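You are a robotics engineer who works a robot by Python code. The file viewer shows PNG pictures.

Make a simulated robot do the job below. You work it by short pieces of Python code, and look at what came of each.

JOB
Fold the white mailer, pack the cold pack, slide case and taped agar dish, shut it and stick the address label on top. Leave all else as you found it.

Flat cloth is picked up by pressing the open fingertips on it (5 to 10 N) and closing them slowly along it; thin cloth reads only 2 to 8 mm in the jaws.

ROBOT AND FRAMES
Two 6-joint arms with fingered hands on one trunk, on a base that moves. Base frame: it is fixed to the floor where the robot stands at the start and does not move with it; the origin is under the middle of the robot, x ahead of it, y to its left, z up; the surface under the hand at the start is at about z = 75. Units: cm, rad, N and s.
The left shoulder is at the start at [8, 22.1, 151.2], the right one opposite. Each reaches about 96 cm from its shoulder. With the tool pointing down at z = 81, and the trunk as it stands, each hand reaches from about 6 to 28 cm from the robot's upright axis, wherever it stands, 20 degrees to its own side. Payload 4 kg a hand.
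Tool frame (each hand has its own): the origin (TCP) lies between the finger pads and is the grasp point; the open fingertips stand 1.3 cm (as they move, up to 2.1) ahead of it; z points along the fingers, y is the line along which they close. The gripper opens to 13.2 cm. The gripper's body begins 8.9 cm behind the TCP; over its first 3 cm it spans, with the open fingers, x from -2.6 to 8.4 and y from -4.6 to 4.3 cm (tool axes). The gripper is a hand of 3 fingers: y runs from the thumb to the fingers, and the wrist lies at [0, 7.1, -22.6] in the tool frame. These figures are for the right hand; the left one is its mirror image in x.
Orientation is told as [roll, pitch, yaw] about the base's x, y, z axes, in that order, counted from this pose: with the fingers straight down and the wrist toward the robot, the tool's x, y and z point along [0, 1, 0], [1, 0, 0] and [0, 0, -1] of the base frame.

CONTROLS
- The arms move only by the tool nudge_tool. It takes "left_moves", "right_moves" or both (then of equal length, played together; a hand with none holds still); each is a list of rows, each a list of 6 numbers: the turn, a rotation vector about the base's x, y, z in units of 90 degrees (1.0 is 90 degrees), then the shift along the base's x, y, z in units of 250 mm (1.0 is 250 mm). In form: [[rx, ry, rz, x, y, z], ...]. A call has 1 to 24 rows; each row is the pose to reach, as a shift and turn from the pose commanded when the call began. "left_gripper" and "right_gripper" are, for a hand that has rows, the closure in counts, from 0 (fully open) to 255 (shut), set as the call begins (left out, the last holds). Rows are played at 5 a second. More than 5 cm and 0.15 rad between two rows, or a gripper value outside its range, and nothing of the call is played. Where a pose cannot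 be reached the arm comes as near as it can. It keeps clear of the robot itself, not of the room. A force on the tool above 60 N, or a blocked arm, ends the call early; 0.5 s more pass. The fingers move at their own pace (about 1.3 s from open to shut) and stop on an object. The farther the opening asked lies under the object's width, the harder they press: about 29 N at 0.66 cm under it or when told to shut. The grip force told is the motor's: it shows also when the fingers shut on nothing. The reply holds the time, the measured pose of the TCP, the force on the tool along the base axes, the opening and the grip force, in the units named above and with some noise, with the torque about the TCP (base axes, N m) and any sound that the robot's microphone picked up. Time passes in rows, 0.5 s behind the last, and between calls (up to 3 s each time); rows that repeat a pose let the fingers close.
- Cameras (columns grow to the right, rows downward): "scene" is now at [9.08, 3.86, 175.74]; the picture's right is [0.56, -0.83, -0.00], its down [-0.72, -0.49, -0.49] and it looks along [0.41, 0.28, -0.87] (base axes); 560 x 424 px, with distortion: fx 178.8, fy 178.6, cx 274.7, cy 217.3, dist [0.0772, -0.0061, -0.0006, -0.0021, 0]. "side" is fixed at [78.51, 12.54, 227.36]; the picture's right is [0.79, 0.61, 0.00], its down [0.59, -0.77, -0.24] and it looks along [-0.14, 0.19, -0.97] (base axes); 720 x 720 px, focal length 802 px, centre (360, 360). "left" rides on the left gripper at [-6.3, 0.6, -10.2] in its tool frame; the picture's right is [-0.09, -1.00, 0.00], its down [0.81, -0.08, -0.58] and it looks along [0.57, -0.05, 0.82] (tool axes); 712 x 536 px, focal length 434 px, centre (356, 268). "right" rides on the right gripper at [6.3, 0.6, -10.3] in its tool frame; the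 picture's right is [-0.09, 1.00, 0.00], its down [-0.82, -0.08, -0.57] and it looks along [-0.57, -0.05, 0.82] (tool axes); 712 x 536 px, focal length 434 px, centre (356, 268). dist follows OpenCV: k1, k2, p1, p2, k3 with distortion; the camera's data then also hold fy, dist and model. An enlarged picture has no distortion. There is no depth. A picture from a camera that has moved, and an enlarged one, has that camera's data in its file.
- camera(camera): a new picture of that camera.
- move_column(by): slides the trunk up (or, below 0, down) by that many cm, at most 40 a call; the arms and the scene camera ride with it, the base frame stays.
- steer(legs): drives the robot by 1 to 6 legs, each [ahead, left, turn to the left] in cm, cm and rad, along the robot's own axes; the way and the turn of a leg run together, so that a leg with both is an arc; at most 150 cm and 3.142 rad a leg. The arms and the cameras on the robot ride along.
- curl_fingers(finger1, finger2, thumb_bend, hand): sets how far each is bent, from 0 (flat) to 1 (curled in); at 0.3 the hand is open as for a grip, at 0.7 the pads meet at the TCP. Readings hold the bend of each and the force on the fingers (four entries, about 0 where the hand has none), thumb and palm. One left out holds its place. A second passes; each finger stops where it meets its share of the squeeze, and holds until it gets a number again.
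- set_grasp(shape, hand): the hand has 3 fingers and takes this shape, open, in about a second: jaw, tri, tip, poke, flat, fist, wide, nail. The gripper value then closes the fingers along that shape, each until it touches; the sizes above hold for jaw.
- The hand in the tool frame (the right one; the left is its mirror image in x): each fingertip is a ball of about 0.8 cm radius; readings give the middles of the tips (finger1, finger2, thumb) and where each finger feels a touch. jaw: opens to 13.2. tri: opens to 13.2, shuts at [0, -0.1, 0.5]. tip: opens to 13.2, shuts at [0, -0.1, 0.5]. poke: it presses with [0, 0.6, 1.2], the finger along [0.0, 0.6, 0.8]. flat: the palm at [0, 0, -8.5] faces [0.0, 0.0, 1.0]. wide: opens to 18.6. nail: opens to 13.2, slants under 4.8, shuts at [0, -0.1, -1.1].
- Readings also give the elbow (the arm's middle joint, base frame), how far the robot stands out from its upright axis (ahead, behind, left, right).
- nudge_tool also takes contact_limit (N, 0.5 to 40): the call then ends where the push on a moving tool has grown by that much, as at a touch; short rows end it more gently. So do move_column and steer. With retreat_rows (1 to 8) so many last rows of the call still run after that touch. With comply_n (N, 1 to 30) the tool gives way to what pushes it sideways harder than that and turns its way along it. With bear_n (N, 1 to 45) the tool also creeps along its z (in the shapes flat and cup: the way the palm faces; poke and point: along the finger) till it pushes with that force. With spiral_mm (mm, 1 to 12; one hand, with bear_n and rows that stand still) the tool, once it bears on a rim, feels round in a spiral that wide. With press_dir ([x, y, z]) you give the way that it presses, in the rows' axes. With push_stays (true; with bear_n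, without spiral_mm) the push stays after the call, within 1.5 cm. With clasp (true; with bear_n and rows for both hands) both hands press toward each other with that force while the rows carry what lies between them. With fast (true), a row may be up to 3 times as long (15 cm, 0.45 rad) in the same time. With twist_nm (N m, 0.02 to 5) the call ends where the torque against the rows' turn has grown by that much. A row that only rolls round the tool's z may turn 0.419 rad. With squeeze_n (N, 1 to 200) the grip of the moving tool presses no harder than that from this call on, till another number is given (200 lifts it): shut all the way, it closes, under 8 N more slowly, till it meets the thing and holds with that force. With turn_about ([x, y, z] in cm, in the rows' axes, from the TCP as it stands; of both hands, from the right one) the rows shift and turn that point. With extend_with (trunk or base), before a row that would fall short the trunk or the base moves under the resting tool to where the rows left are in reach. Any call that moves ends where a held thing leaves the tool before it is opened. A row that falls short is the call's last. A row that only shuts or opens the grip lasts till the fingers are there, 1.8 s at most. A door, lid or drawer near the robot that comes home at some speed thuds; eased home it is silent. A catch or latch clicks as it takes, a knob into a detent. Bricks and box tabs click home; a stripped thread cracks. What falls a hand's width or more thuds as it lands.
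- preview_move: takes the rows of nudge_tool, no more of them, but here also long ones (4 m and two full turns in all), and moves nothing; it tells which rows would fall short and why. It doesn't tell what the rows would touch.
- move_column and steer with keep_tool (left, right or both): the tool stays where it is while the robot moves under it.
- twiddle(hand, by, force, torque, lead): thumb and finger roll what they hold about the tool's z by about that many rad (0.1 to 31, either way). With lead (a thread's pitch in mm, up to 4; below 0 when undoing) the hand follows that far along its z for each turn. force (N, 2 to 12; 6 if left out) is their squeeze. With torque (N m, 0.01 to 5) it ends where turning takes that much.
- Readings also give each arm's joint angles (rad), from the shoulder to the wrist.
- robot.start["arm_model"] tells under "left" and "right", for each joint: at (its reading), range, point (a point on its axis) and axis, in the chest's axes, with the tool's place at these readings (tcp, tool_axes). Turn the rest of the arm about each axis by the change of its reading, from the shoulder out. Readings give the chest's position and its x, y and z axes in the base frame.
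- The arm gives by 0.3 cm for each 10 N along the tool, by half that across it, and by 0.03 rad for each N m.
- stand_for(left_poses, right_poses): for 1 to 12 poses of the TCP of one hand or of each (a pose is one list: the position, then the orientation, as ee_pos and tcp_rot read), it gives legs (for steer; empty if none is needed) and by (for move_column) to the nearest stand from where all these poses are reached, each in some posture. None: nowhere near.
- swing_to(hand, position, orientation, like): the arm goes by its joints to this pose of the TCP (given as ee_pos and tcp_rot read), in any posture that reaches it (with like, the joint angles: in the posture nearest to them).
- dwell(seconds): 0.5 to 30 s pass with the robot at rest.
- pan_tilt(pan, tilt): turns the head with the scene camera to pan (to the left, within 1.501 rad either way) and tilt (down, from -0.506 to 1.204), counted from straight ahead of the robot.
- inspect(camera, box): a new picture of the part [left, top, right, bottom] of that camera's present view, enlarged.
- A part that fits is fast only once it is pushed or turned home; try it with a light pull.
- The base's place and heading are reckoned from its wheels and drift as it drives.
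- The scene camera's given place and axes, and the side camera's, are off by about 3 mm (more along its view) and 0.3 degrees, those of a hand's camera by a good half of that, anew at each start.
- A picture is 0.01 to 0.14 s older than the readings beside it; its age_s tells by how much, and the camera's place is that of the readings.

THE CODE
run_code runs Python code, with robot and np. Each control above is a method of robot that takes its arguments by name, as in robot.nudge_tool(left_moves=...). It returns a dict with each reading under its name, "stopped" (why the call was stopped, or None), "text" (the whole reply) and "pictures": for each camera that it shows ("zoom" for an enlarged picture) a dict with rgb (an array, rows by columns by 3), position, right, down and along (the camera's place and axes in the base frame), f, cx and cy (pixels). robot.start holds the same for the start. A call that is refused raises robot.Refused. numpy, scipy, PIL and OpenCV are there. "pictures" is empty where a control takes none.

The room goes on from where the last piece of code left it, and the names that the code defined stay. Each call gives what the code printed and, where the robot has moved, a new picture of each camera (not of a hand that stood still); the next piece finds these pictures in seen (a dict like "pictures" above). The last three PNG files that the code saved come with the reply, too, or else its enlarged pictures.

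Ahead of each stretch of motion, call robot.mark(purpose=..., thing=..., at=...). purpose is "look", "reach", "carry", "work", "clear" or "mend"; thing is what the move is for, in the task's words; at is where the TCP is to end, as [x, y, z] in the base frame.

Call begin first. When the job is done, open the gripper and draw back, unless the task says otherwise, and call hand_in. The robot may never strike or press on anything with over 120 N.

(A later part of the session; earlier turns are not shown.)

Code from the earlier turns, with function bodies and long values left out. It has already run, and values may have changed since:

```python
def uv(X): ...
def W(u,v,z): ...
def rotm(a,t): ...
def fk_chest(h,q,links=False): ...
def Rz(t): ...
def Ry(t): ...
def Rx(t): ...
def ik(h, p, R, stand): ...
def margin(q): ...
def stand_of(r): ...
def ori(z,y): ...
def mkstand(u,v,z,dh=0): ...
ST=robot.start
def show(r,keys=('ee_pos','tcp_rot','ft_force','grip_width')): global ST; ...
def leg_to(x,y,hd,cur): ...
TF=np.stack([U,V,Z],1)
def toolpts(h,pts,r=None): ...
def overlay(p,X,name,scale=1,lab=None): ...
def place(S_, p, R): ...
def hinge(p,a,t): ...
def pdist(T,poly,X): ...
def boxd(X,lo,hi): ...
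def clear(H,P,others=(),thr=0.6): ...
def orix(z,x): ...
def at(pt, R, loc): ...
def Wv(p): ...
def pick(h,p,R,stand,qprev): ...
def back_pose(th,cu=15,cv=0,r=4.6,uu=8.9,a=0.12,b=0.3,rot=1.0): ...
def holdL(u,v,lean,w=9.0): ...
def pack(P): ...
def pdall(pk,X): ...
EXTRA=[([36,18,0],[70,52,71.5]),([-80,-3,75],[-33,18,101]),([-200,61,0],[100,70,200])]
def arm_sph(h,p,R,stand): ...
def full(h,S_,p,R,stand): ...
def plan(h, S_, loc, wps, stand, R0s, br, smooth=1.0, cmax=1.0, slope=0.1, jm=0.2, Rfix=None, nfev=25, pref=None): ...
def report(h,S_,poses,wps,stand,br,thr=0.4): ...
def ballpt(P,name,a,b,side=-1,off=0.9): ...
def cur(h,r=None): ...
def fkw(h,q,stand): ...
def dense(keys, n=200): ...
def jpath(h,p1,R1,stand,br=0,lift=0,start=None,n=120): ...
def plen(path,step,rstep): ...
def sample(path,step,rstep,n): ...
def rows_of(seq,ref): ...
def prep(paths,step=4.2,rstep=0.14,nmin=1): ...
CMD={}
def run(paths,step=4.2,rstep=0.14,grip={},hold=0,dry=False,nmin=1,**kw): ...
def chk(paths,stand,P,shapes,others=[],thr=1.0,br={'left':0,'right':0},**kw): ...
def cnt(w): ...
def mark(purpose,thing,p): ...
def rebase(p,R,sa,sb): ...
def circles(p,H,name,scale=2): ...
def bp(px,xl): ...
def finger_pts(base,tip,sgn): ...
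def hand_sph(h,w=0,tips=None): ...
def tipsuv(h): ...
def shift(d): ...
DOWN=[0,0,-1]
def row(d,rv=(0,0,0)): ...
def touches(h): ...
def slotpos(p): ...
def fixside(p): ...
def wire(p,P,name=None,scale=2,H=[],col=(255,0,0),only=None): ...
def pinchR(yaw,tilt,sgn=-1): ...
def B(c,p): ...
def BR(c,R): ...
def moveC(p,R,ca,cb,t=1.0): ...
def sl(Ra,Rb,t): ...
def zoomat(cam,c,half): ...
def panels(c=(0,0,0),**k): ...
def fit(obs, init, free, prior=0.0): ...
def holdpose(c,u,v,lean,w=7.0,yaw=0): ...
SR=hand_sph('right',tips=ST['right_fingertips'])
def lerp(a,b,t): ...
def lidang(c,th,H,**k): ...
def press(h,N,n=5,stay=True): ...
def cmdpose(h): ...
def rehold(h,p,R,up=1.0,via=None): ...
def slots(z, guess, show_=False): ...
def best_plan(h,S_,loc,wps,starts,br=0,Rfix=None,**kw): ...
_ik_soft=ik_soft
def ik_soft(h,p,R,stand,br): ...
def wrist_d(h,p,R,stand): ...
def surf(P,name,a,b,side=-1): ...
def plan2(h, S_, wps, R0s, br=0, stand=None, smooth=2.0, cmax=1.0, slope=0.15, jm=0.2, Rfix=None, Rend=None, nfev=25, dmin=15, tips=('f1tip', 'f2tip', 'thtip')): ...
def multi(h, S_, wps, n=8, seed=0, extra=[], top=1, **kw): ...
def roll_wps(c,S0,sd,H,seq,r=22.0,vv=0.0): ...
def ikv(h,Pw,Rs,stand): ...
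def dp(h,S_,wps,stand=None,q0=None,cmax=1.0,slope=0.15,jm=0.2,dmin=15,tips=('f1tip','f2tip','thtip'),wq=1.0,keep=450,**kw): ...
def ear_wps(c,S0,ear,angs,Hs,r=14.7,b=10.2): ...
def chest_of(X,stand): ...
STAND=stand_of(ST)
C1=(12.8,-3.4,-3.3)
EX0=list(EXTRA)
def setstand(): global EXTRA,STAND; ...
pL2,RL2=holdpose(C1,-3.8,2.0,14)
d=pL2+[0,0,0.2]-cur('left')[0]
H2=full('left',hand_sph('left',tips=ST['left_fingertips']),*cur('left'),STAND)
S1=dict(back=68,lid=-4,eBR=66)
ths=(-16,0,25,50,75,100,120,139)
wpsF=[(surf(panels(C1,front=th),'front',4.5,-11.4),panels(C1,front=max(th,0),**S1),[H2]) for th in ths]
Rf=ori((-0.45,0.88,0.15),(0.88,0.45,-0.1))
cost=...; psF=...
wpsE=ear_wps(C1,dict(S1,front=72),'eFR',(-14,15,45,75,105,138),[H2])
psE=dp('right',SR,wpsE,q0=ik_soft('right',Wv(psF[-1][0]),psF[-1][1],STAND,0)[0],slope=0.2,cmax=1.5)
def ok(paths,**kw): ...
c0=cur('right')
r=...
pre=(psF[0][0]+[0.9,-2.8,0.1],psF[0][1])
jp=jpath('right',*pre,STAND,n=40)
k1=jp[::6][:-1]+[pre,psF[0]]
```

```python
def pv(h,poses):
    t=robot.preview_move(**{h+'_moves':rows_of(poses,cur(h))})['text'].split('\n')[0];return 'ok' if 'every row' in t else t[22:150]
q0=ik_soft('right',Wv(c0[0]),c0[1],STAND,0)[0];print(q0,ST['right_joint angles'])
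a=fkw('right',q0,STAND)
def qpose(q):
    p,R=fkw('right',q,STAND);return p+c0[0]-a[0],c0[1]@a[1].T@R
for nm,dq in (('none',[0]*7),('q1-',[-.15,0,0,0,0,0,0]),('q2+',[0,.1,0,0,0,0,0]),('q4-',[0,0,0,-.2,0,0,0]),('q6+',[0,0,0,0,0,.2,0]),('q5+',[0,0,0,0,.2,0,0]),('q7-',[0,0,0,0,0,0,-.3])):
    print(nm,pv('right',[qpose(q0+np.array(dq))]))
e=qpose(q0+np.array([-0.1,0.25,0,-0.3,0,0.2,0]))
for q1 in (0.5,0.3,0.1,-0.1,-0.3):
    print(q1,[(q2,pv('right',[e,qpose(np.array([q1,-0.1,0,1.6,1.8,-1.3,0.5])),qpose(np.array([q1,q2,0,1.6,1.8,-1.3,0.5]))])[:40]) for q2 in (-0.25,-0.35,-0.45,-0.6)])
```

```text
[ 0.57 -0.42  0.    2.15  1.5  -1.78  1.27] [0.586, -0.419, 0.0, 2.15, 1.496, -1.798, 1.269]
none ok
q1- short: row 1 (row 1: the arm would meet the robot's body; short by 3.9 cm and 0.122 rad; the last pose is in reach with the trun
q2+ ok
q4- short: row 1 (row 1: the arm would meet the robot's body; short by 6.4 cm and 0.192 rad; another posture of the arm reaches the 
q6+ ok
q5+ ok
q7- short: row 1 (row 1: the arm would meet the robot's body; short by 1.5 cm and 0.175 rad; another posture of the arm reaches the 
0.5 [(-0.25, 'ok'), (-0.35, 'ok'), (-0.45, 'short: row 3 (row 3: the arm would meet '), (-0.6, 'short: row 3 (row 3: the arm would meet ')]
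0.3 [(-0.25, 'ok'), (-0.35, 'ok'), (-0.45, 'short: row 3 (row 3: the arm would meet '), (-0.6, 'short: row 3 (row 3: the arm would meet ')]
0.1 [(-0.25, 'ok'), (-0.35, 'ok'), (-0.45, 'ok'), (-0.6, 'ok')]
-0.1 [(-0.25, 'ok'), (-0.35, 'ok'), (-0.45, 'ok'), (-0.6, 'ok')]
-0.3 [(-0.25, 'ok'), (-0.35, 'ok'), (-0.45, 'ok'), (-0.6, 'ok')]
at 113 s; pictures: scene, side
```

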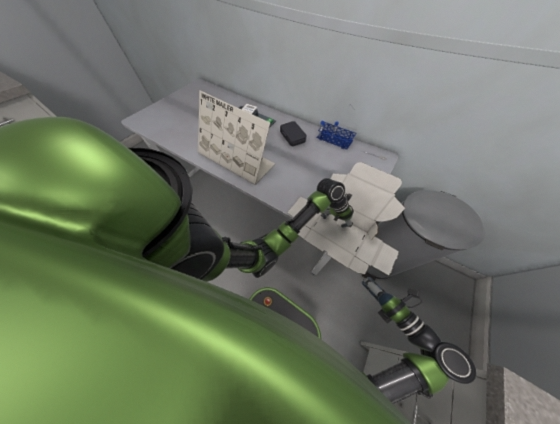

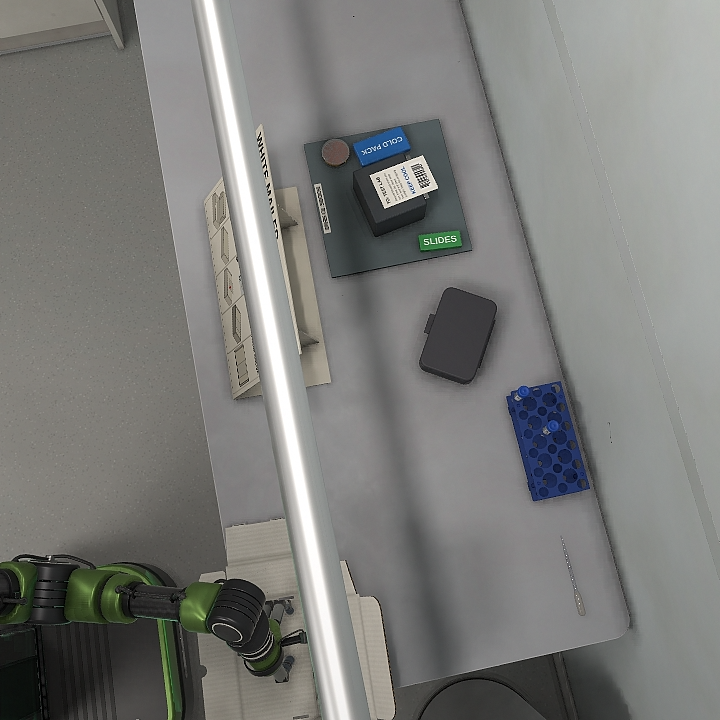

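```python
def viol(q): return np.minimum(q[...,0]-0.05,-0.32-q[...,1])
def ik_soft(h,p,R,stand,br):
    q,D,el=_ik_soft(h,p,R,stand,br);v=viol(q)
    return q,(max(D,70+25*v) if v>0 else D),el
_ikv=ikv
def ikv(h,Pw,Rs,stand):
    q,D,d,el=_ikv(h,Pw,Rs,stand);v=viol(q);return q,np.where(v>0,np.maximum(D,70+25*v),D),d,el
Pf=panels(C1,**S1)
wT=[((np.array(p,float),None),Pf,[H2]) for p in ((27.5,-19,79.5),(24,-19.3,76),(20.5,-19,73),(17.8,-17.3,72.0))]
psT,cost=plan2('right',SR,wT+wpsF,[sl(c0[1],psF[0][1],t) for t in (0.1,0.4,0.7,0.9)]+[k[1] for k in psF],slope=0.2,Rfix=c0[1]);print(cost);report('right',SR,psT,wT+wpsF,STAND,0)
k1=[c0]+psT[:5];psF=psT[4:]
chk({'right':dense(k1)},STAND,Pf,{'right':SR},[H2],thr=1.0,step=1)
print(ok({'right':dense(k1)},step=3),ok({'right':dense(k1+psF[1:])},step=2))
```

```text
0.8171908614648637
[ 27.6  -19.19  79.9 ] z [-0.51  0.38 -0.77] y [ 0.85  0.08 -0.52] q [ 0.42 -0.32  2.15  1.37 -1.81  1.4 ] D70 {}
[ 24.11 -19.49  76.39] z [-0.53  0.34 -0.78] y [ 0.85  0.21 -0.48] q [ 0.29 -0.32  2.06  1.31 -1.79  1.25] D70 {}
[ 20.53 -19.3   73.34] z [-0.37  0.62 -0.69] y [ 0.92  0.15 -0.36] q [ 0.05 -0.53  2.08  1.26 -1.25  0.94] D70 {}
[ 17.87 -17.67  72.25] z [-0.46  0.75 -0.48] y [ 0.87  0.27 -0.41] q [-0.01 -0.51  1.88  1.54 -1.16  0.51] D48 {}
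[ 16.78 -14.81  72.49] z [-0.52  0.83 -0.23] y [ 0.82  0.39 -0.43] q [-0.02 -0.41  1.65  1.8  -1.24  0.11] D54 {}
[ 16.76 -15.47  73.44] z [-0.54  0.84 -0.06] y [ 0.77  0.47 -0.44] q [-0.   -0.38  1.54  1.93 -1.37 -0.1 ] D57 {'f1-front': 0.2, 'f1tip-front': 0.0, 'th-front': 0.2}
[ 16.73 -15.87  75.51] z [-0.53  0.85 -0.07] y [ 0.78  0.45 -0.43] q [-0.02 -0.43  1.64  1.92 -1.32 -0.05] D55 {'f1-front': 0.3, 'f1tip-front': 0.0}
[ 16.76 -15.26  77.69] z [-0.52  0.85 -0.07] y [ 0.79  0.44 -0.42] q [-0.03 -0.44  1.73  1.9  -1.27  0.01] D52 {'f1tip-front': 0.1}
[ 16.84 -13.7   79.41] z [-0.5   0.86 -0.08] y [ 0.8   0.43 -0.42] q [-0.03 -0.43  1.78  1.88 -1.23  0.07] D51 {'f1tip-front': 0.2}
[ 16.97 -11.34  80.2 ] z [-0.49  0.87 -0.09] y [ 0.81  0.41 -0.41] q [-0.04 -0.38  1.78  1.86 -1.19  0.11] D51 {'f1tip-front': 0.2}
[17.05 -9.77 80.18] z [-0.47  0.87 -0.1 ] y [ 0.82  0.4  -0.4 ] q [-0.04 -0.35  1.76  1.85 -1.17  0.13] D52 {'f2tip-front': 0.2}
[17.12 -8.43 79.79] z [-0.46  0.88 -0.11] y [ 0.83  0.39 -0.4 ] q [-0.05 -0.32  1.74  1.84 -1.14  0.14] D52 {'f2-front': 0.3, 'f2tip-front': 0.1}
n 20 margin {'right': 0.19} maxdq {'right': 0.15} {'r:f1tip-eFR': (0.3, 9), 'r:f1tip-front': (0.2, 9), 'r:f1-eFR': (0.5, 9), 'r:f1-front': (0.6, 10), 'r:th-front': (0.5, 19)}
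True True
at 113 s; pictures: scene, side
```

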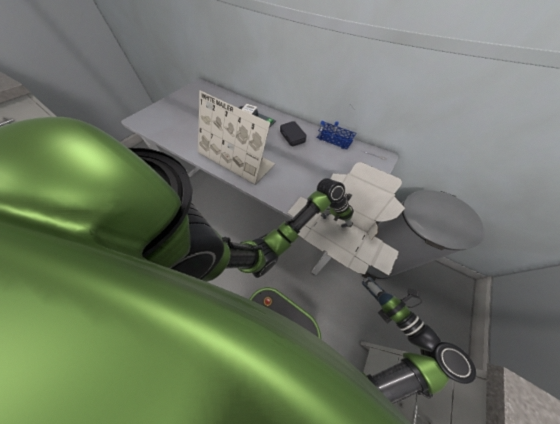

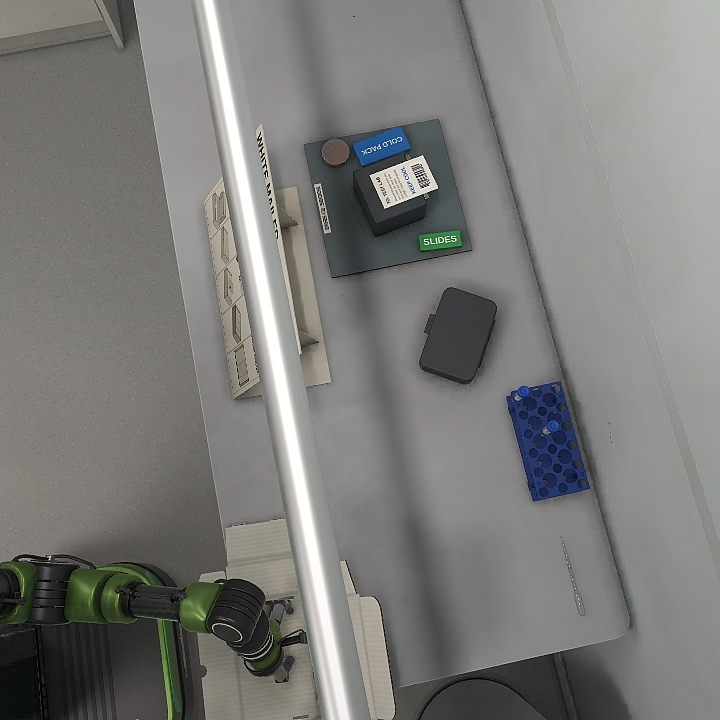

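```python
k1=[c0,psT[0]]+[(psT[i][0]+[0,dv,dz_],psT[i][1]) for i,dv,dz_ in ((1,-0.7,0),(2,-1.0,-0.3),(3,-0.4,-0.5))]+[(psF[0][0]+[0,0,-0.4],psF[0][1])]
chk({'right':dense(k1)},STAND,Pf,{'right':SR},[H2],thr=1.0,step=1)
if ok({'right':dense(k1+psF[1:])},step=2):
    mark('reach','white mailer',psF[0][0])
    r=run({'right':dense(k1)},step=3)
    mark('work','white mailer',psF[-1][0])
    r=run({'right':dense([CMD['right']]+psF[1:])},step=1.1,hold=2);touches('right');print(TF.T@np.array(r.get('right_mean force')))
    z2=zoomat('scene',(16,-6,78),18);wire(z2,panels(C1,front=139,**S1),'a.png')
```

```text
n 21 margin {'right': 0.19} maxdq {'right': 0.15} {'r:th-front': (0.8, 20)}
t 115.8 stopped: None | base [41.9, -52.79, 0.839] chest [41.69, -53.17, 125.17]
  left uvz [ 8.95 -0.42 76.89] z [-0.02  0.21 -0.98] y [-1.    0.05  0.03] F [-8.49 -1.63 28.1 ] w 7.07 g 0.1 ff [0.0, 17.7, 0.0, 0.0, 10.5, 0.0]
  right uvz [ 16.73 -14.73  72.16] z [-0.51  0.83 -0.23] y [ 0.82  0.39 -0.43] F [-0.5  -0.03  0.9 ] w 0.0 g 9.1 ff [0.1, 0.0, 0.1, 0.0, 0.0, 0.0]
  >> right joints allow a turn about the tool's z of: [1.047, -4.712]
t 119.0 stopped: None | base [41.9, -52.8, 0.839] chest [41.74, -53.23, 125.17]
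  left uvz [ 9.21 -0.26 76.9 ] z [-0.02  0.22 -0.98] y [-1.    0.05  0.03] F [-2.15  1.58 26.5 ] w 6.83 g 0.1 ff [0.0, 19.3, 0.0, 0.1, 7.7, 0.0]
  right uvz [17.29 -8.6  79.99] z [-0.46  0.88 -0.1 ] y [ 0.83  0.39 -0.4 ] F [-0.46 -5.14  0.1 ] w 0.0 g 9.6 ff [0.1, 0.5, 0.0, 0.1, 0.0, 0.1]
  >> right joints allow a turn about the tool's z of: [1.047, -4.712]
   touch right [-1.39  2.3  -0.35] rel [-0.11  2.23 -0.64] 2.32 at [18.93 -8.39 77.84]
[ 0.21 -5.73  0.39]
at 119 s; pictures: scene, right, side, a.png
```

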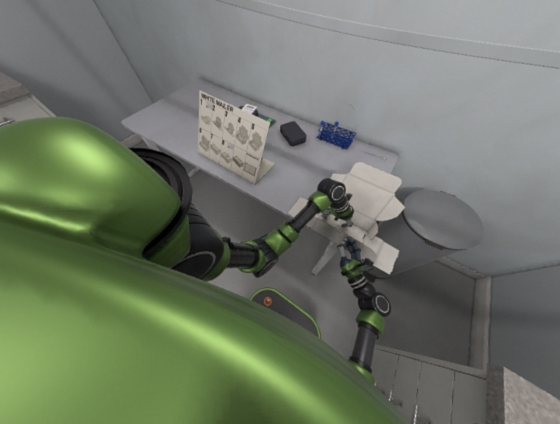

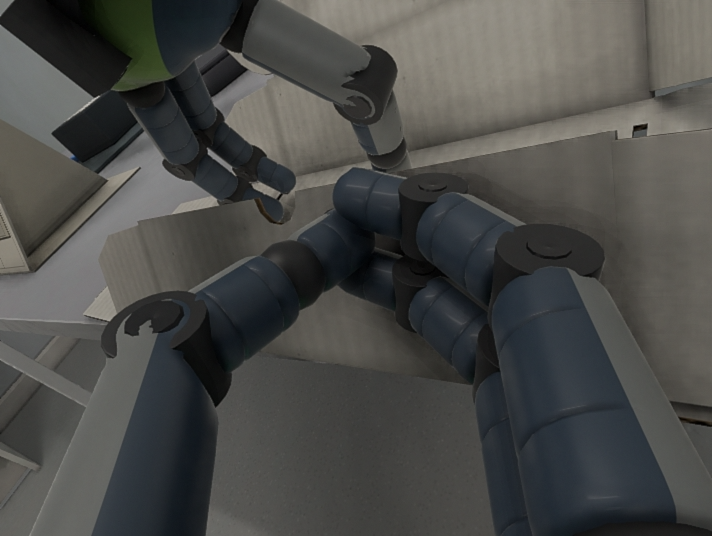

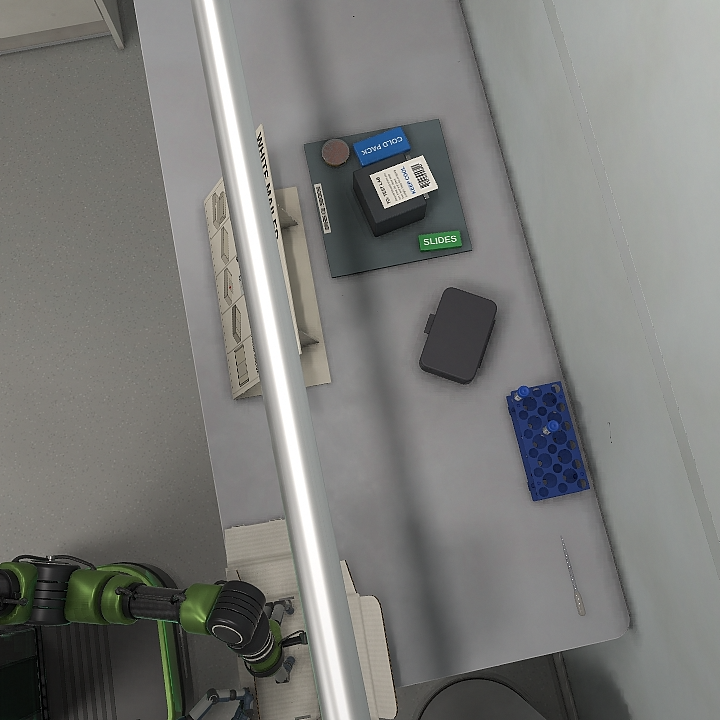

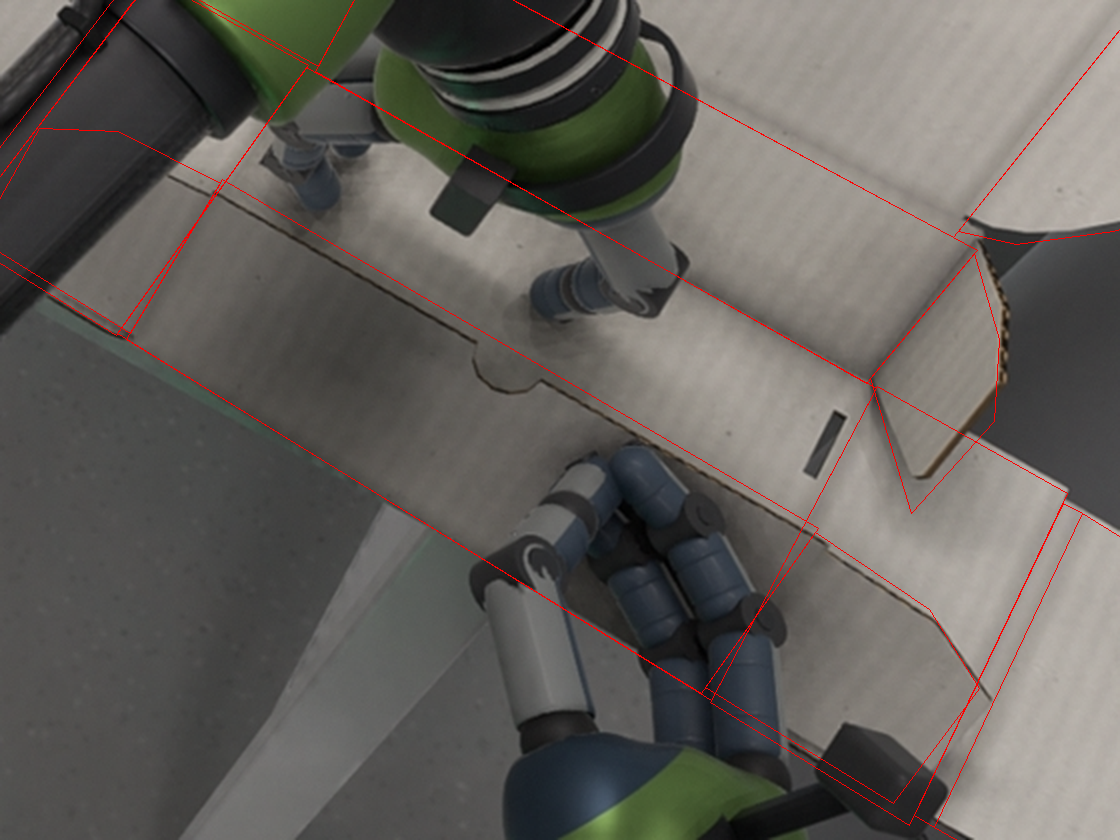

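```python
for i in range(2):
    r=robot.dwell(seconds=2.0);print(r['clock'],TF.T@np.array(r['right_mean force']),r['right_finger forces'])
ST=r
z2=zoomat('scene',(16,0,80),22)
wire(z2,panels(C1,front=130,back=65,lid=-4,eBR=60),'a.png');
```

```text
121.0 [ 0.08 -5.37  1.02] [0.1, 0.6, 0.1, 0.0, 0.0, 0.0]
123.0 [-0.12 -4.91  0.84] [0.0, 0.3, 0.0, 0.1, 0.1, 0.1]
at 123 s; pictures: scene, side, a.png
```

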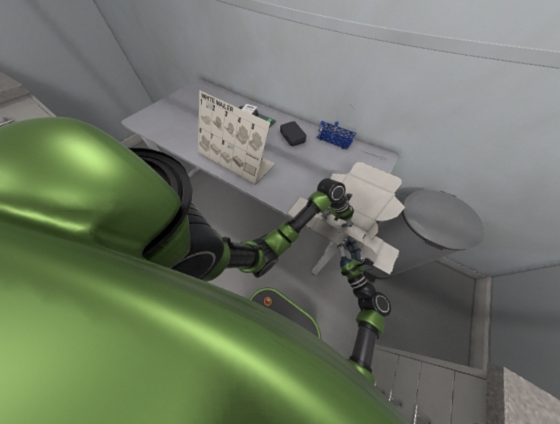

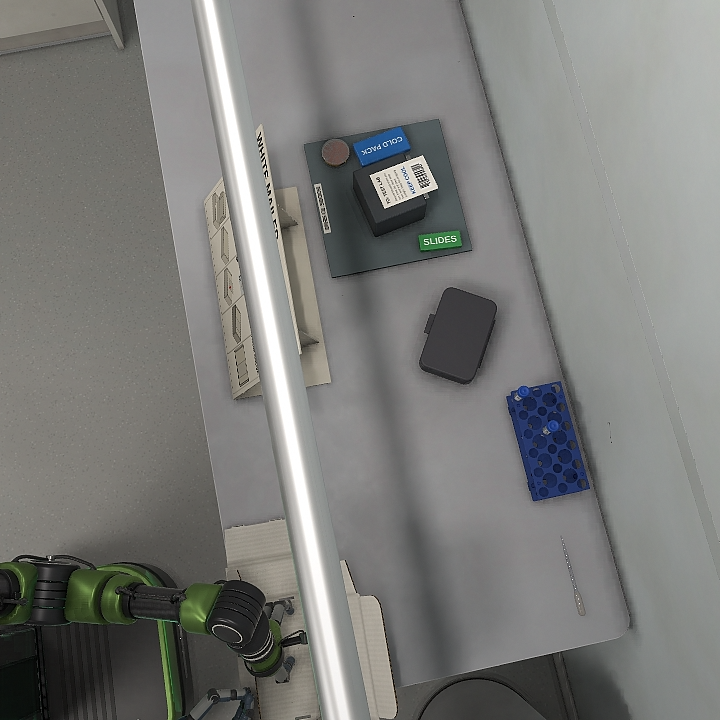

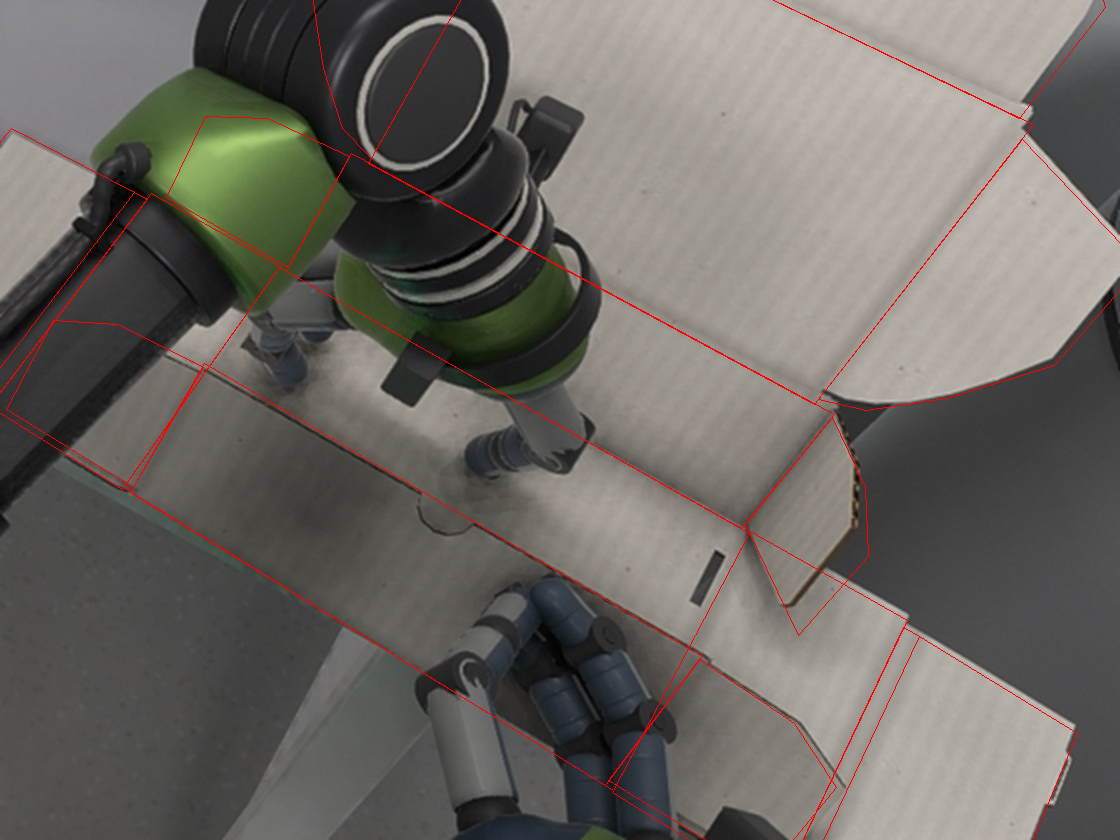

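```python
p0,R0_=CMD['right']
r=run({'right':dense([(p0,R0_),(p0+[0,0.95,-0.5],R0_)])},step=0.35,contact_limit=7);touches('right')
z2=zoomat('scene',(16,-6,78),18);wire(z2,panels(C1,front=140,back=65,lid=-4,eBR=62),'a.png')
S1=dict(back=66,lid=-4,eBR=63)
H2=full('left',hand_sph('left',tips=ST['left_fingertips']),*cur('left'),STAND)
Pm=panels(C1,front=70,**S1)
wT=[(surf(panels(C1,front=100),'front',5,-11.4),panels(C1,front=100,**S1),[H2]),(surf(panels(C1,front=60),'front',7.5,-11.0),Pm,[H2])]
wpsE=ear_wps(C1,dict(S1,front=70),'eFR',(-14,15,45,75,105,138),[H2])
psE=dp('right',SR,wT+wpsE,q0=np.array(ST['right_joint angles']),slope=0.2,cmax=1.5,Rfix=R0_);report('right',SR,psE,wT+wpsE,STAND,0)
print(ok({'right':dense([cur('right')]+psE)},step=2))
```

```text
t 124.7 stopped: None | base [41.9, -52.8, 0.839] chest [41.86, -53.29, 125.13]
  left uvz [ 9.28 -0.27 77.01] z [-0.02  0.22 -0.98] y [-1.    0.05  0.03] F [-0.63  1.96 26.6 ] w 7.03 g 0.0 ff [0.0, 19.2, 0.1, 0.0, 7.4, 0.0]
  right uvz [17.31 -7.85 79.7 ] z [-0.46  0.88 -0.11] y [ 0.83  0.38 -0.4 ] F [ 1.8  -7.16  4.5 ] w 0.0 g 9.2 ff [0.0, 8.3, 0.1, 0.0, 0.0, 0.0]
  >> right joints allow a turn about the tool's z of: [1.047, -4.538]
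   touch right [-1.49  2.19 -0.43] rel [-0.19  2.14 -0.82] 2.3 at [18.87 -7.8  77.52]
dp 0.7 refined 0.15
[ 17.53 -11.55  80.3 ] z [-0.63  0.75 -0.19] y [ 0.71  0.46 -0.52] q [ 0.08 -0.32  1.78  1.78 -1.42  0.42] D51 {'f1tip-front': 0.2}
[ 19.89 -14.76  78.13] z [-0.71  0.68 -0.21] y [ 0.64  0.49 -0.58] q [ 0.23 -0.32  1.71  1.78 -1.66  0.47] D70 {}
[ 26.43 -15.28  77.69] z [-0.66  0.71 -0.24] y [ 0.67  0.41 -0.61] q [ 0.47 -0.31  1.71  1.75 -1.81  0.57] D53 {}
[ 27.53 -12.6   78.76] z [-0.67  0.7  -0.25] y [ 0.66  0.4  -0.63] q [ 0.46 -0.24  1.69  1.77 -1.79  0.65] D53 {'f1tip-eFR': 0.2}
[ 27.09 -10.11  79.3 ] z [-0.67  0.69 -0.26] y [ 0.66  0.39 -0.65] q [ 0.41 -0.19  1.66  1.78 -1.74  0.68] D54 {'f1tip-eFR': 0.2, 'thtip-eFR': 0.3}
[25.66 -8.72 79.89] z [-0.68  0.69 -0.27] y [ 0.65  0.39 -0.65] q [ 0.35 -0.17  1.67  1.78 -1.67  0.7 ] D54 {'thtip-eFR': 0.2}
[23.61 -8.32 80.38] z [-0.68  0.68 -0.27] y [ 0.65  0.38 -0.66] q [ 0.29 -0.18  1.69  1.79 -1.61  0.71] D53 {'f2tip-eFR': 0.0, 'th-eFR': 0.4, 'thtip-eFR': 0.3}
[21.4  -8.79 80.51] z [-0.69  0.68 -0.27] y [ 0.64  0.38 -0.67] q [ 0.22 -0.2   1.71  1.8  -1.55  0.71] D53 {'f2-eFR': 0.4, 'f2tip-eFR': 0.0, 'th-eFR': 0.4}
True
at 125 s; pictures: scene, right, side, a.png
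```

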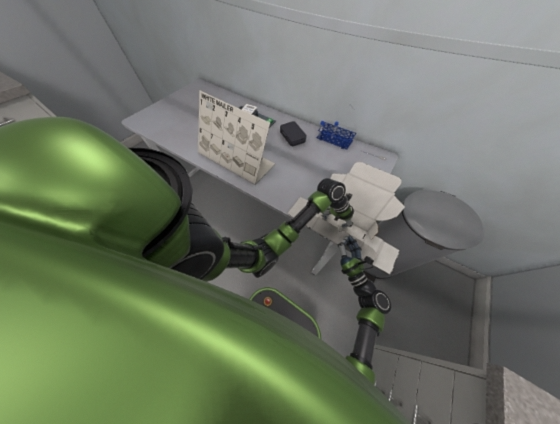

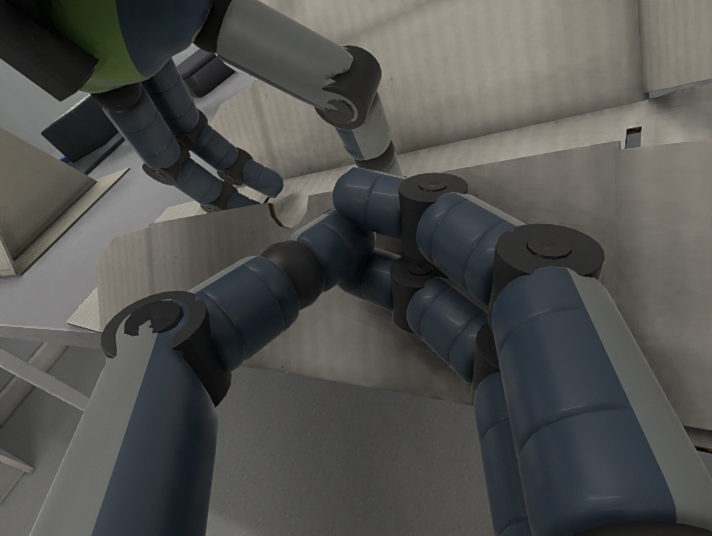

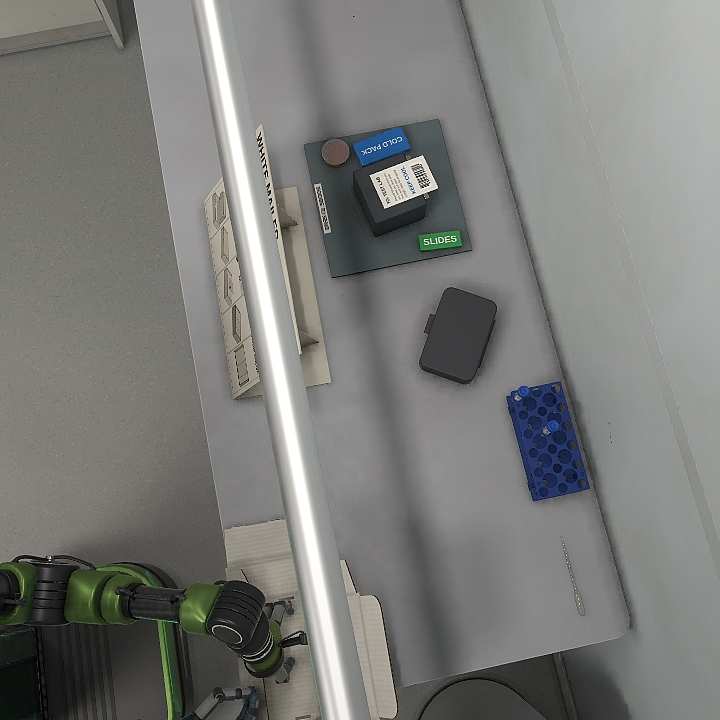

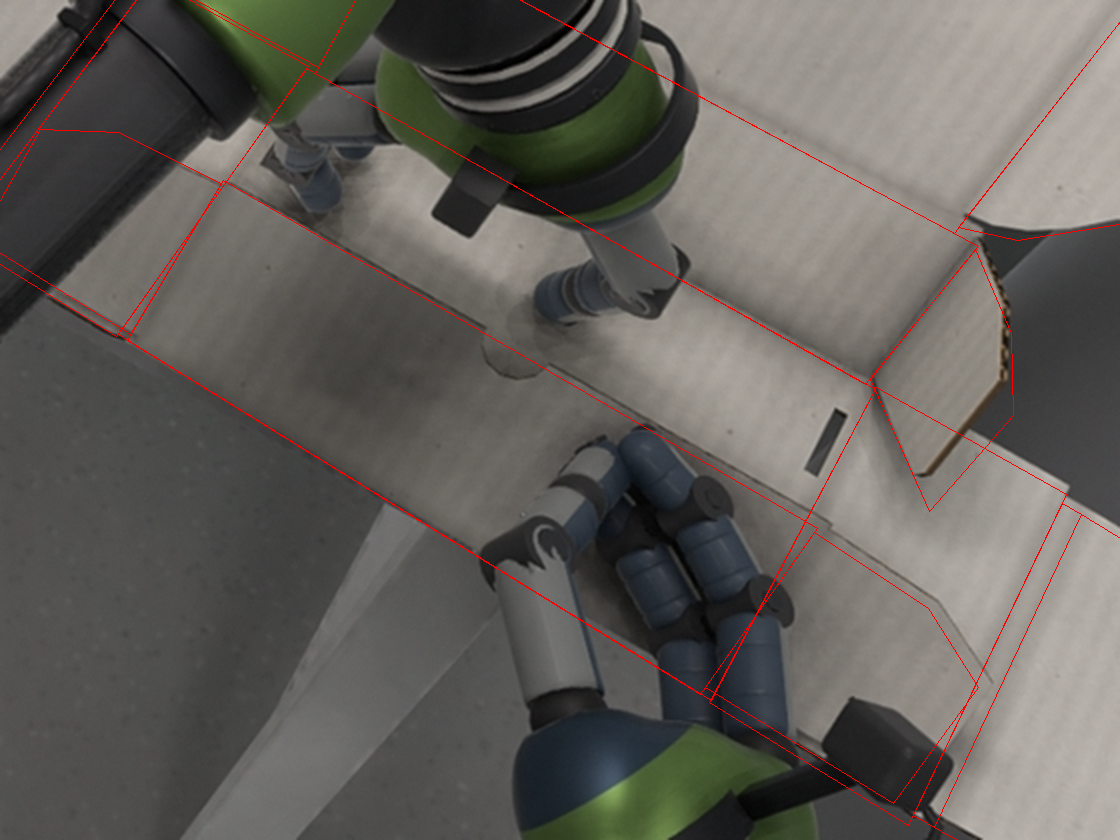

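```python
mark('reach','white mailer',psE[2][0])
r=run({'right':dense([CMD['right']]+psE[:3])},step=1.8);touches('right')
z2=zoomat('scene',(19,-2,79),15);wire(z2,panels(C1,front=70,**S1),'a.png')
C1=slots(zoomat('scene',(14,-2,76),22),C1) or C1
wire(seen['right'] if False else robot.camera(camera='right')['pictures']['right'],panels(C1,front=70,**S1),'b.png',scale=1.5);
```

```text
t 128.2 stopped: None | base [41.9, -52.79, 0.839] chest [41.84, -53.22, 125.23]
  left uvz [ 9.33 -0.27 76.98] z [-0.02  0.21 -0.98] y [-1.    0.06  0.03] F [ 1.2  -0.02 26.8 ] w 6.98 g 0.1 ff [0.0, 19.2, 0.0, 0.0, 7.9, 0.1]
  right uvz [ 26.33 -15.36  77.79] z [-0.66  0.71 -0.24] y [ 0.67  0.41 -0.61] F [ 0.5   0.03 -0.3 ] w 0.0 g 8.9 ff [0.1, 0.0, 0.0, 0.0, 0.0, 0.0]
  >> right joints allow a turn about the tool's z of: [0.698, -1.745]
slots [[-10.15   3.48   1.18   1.12   0.31]
 [-10.15  -3.5    2.68  -5.83   0.63]
 [ 10.15   3.48  23.28  -0.12   0.92]
 [ 10.15  -3.5   22.98  -7.08   0.68]]
at 128 s; pictures: scene, right, side, a.png, b.png
```

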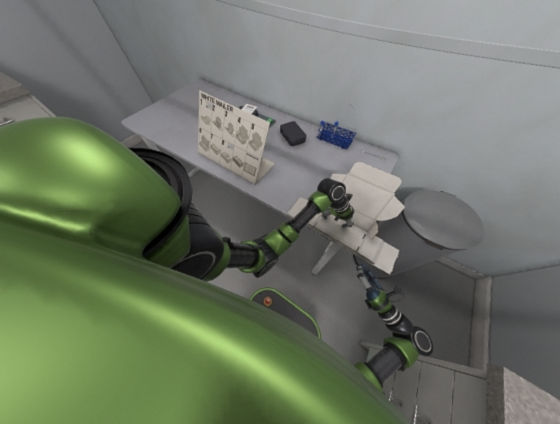

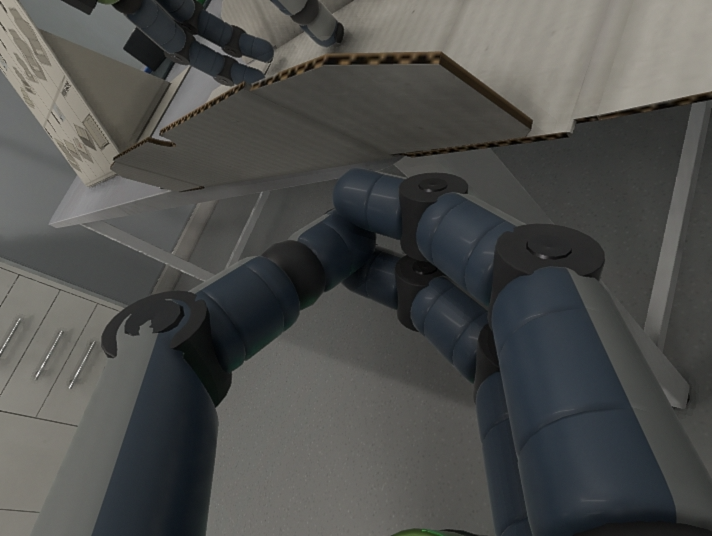

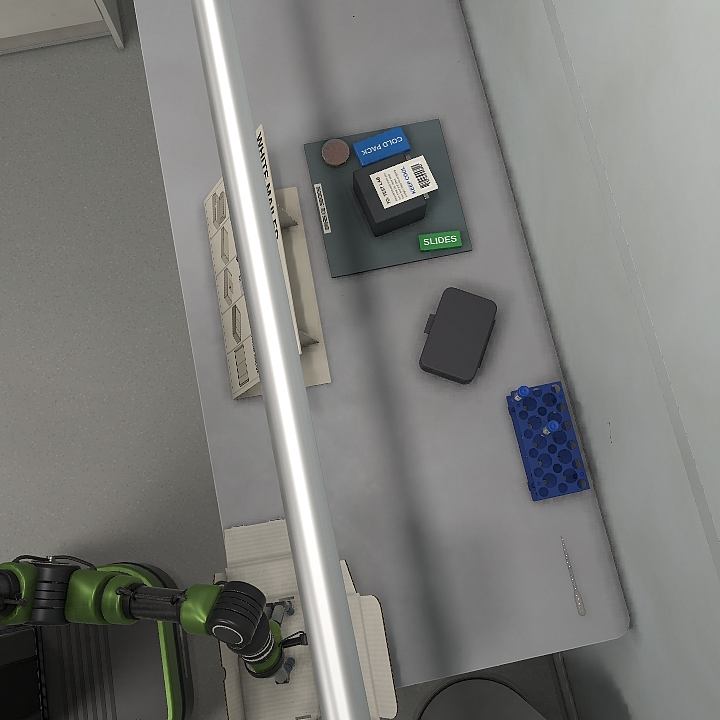

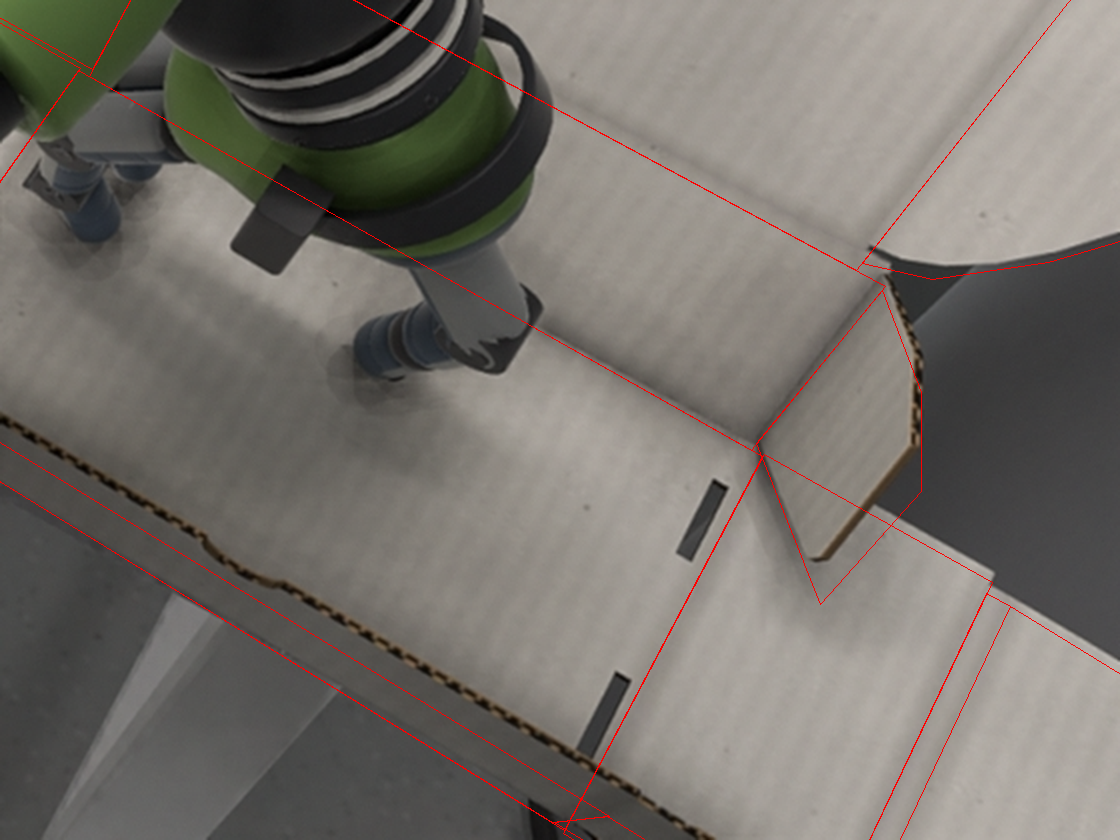

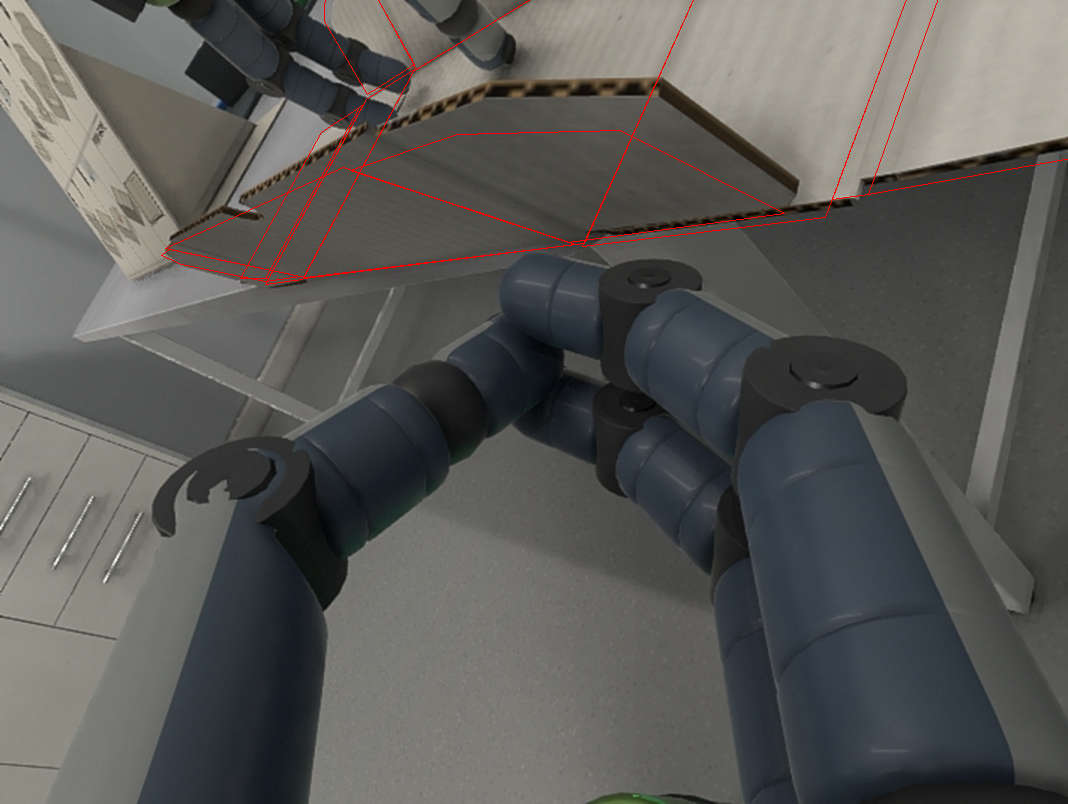

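```python
Rp=seen['right']
obs=[(z2,2,'base',10.15,4.85,720,484),(z2,2,'base',10.15,2.1,684,557),(z2,2,'base',10.15,-2.15,623,677),(z2,2,'oR',17.4,6.8,994,574),
(z2,2,'back',10.5,13.1,891,266),(z2,2,'eBR',10.5,12.95,886,278),(z2,2,'eBR',14.3,12.7,920,362),(z2,2,'eBR',16.7,11.4,914,445),(z2,2,'eBR',16.7,7.4,826,556),
(z2,2,'front',-1.1,-13.1,203,538),(z2,2,'front',1.1,-13.1,281,583)]
k,P=fit(obs,dict(cu=C1[0],cv=C1[1],cr=C1[2],back=66,lid=-4,eBR=63,front=75),['cu','cv','back','eBR','front'])
obs=[(Rp,1,'eFR',16.7,-11.4,441,56),(Rp,1,'eFR',14.3,-12.7,325,59),(Rp,1,'eFR',16.7,-7.4,531,124),(Rp,1,'front',10.5,-13.1,250,86),(Rp,1,'front',1.1,-13.1,162,134),(Rp,1,'oR',17.4,-6.8,572,133),(Rp,1,'base',10.5,-6.85,395,155),(Rp,1,'eFL',-16.7,-11.4,112,160)]
k2,P2_=fit(obs,dict(cu=C1[0],cv=C1[1],cr=C1[2],front=75,eFR=0),['cu','cv','front','eFR','lift'])
wire(z2,P,'a.png');
```

```text
{'cu': 12.91, 'cv': -3.12, 'cr': -3.3, 'back': 59.62, 'lid': -4.0, 'eBR': 70.38, 'front': 73.28} res [0.04 0.06 0.11 0.17 0.12 0.13 0.12 0.05 0.09 0.14 0.13]
{'cu': 13.56, 'cv': -3.22, 'cr': -3.3, 'front': 73.37, 'eFR': -2.07, 'lift': 0.26} res [0.08 0.13 0.17 0.38 0.33 0.15 0.11 0.75]
at 128 s; pictures: a.png
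```

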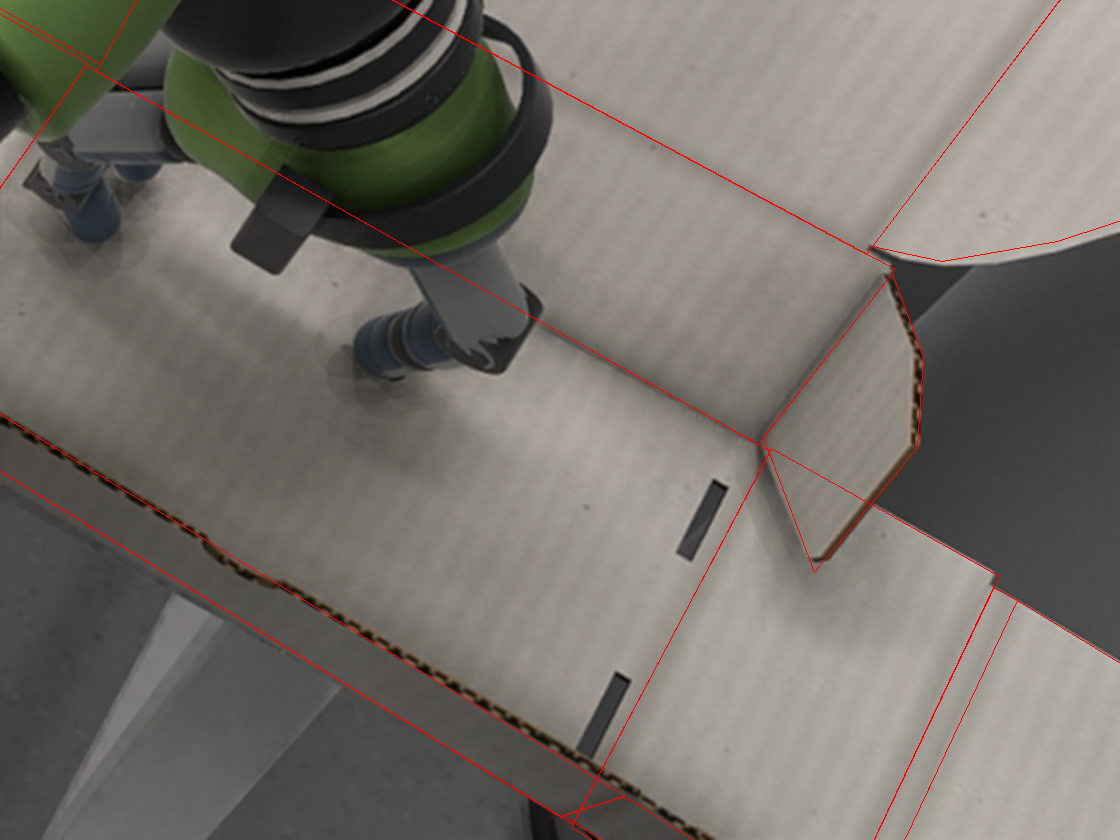

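```python
C1=(13.1,-3.15,-3.3);S1=dict(back=60,lid=-2,eBR=70,front=73)
wpsE=ear_wps(C1,S1,'eFR',(0,20,45,75,105,125,143),[H2])
psE,cost=plan2('right',SR,wpsE,CMD['right'][1],slope=0.2,cmax=1.5,Rfix=CMD['right'][1]);print(cost)
pth={'right':dense([CMD['right']]+psE)}
if ok(pth,step=1.0):
    mark('work','white mailer',psE[-1][0])
    r=run(pth,step=1.0,contact_limit=8);touches('right')
    z2=zoomat('scene',(19,-4,79),15);wire(z2,panels(C1,**dict(S1,front=66,eFR=140)),'a.png')
```

```text
0.008000868492414548
t 134.1 stopped: None | base [41.9, -52.79, 0.839] chest [41.85, -53.21, 125.23]
  left uvz [ 9.31 -0.27 76.96] z [-0.02  0.22 -0.98] y [-1.    0.06  0.03] F [ 0.06 -1.14 27.4 ] w 6.96 g 0.1 ff [0.0, 19.4, 0.1, 0.0, 7.8, 0.0]
  right uvz [21.27 -8.33 80.25] z [-0.71  0.65 -0.27] y [ 0.61  0.38 -0.7 ] F [ 0.48 -0.25  0.7 ] w 0.0 g 4.4 ff [0.1, 0.0, 0.1, 0.0, 0.3, 0.0]
  >> right joints allow a turn about the tool's z of: [1.92, -4.014]
at 134 s; pictures: scene, right, side, a.png
```

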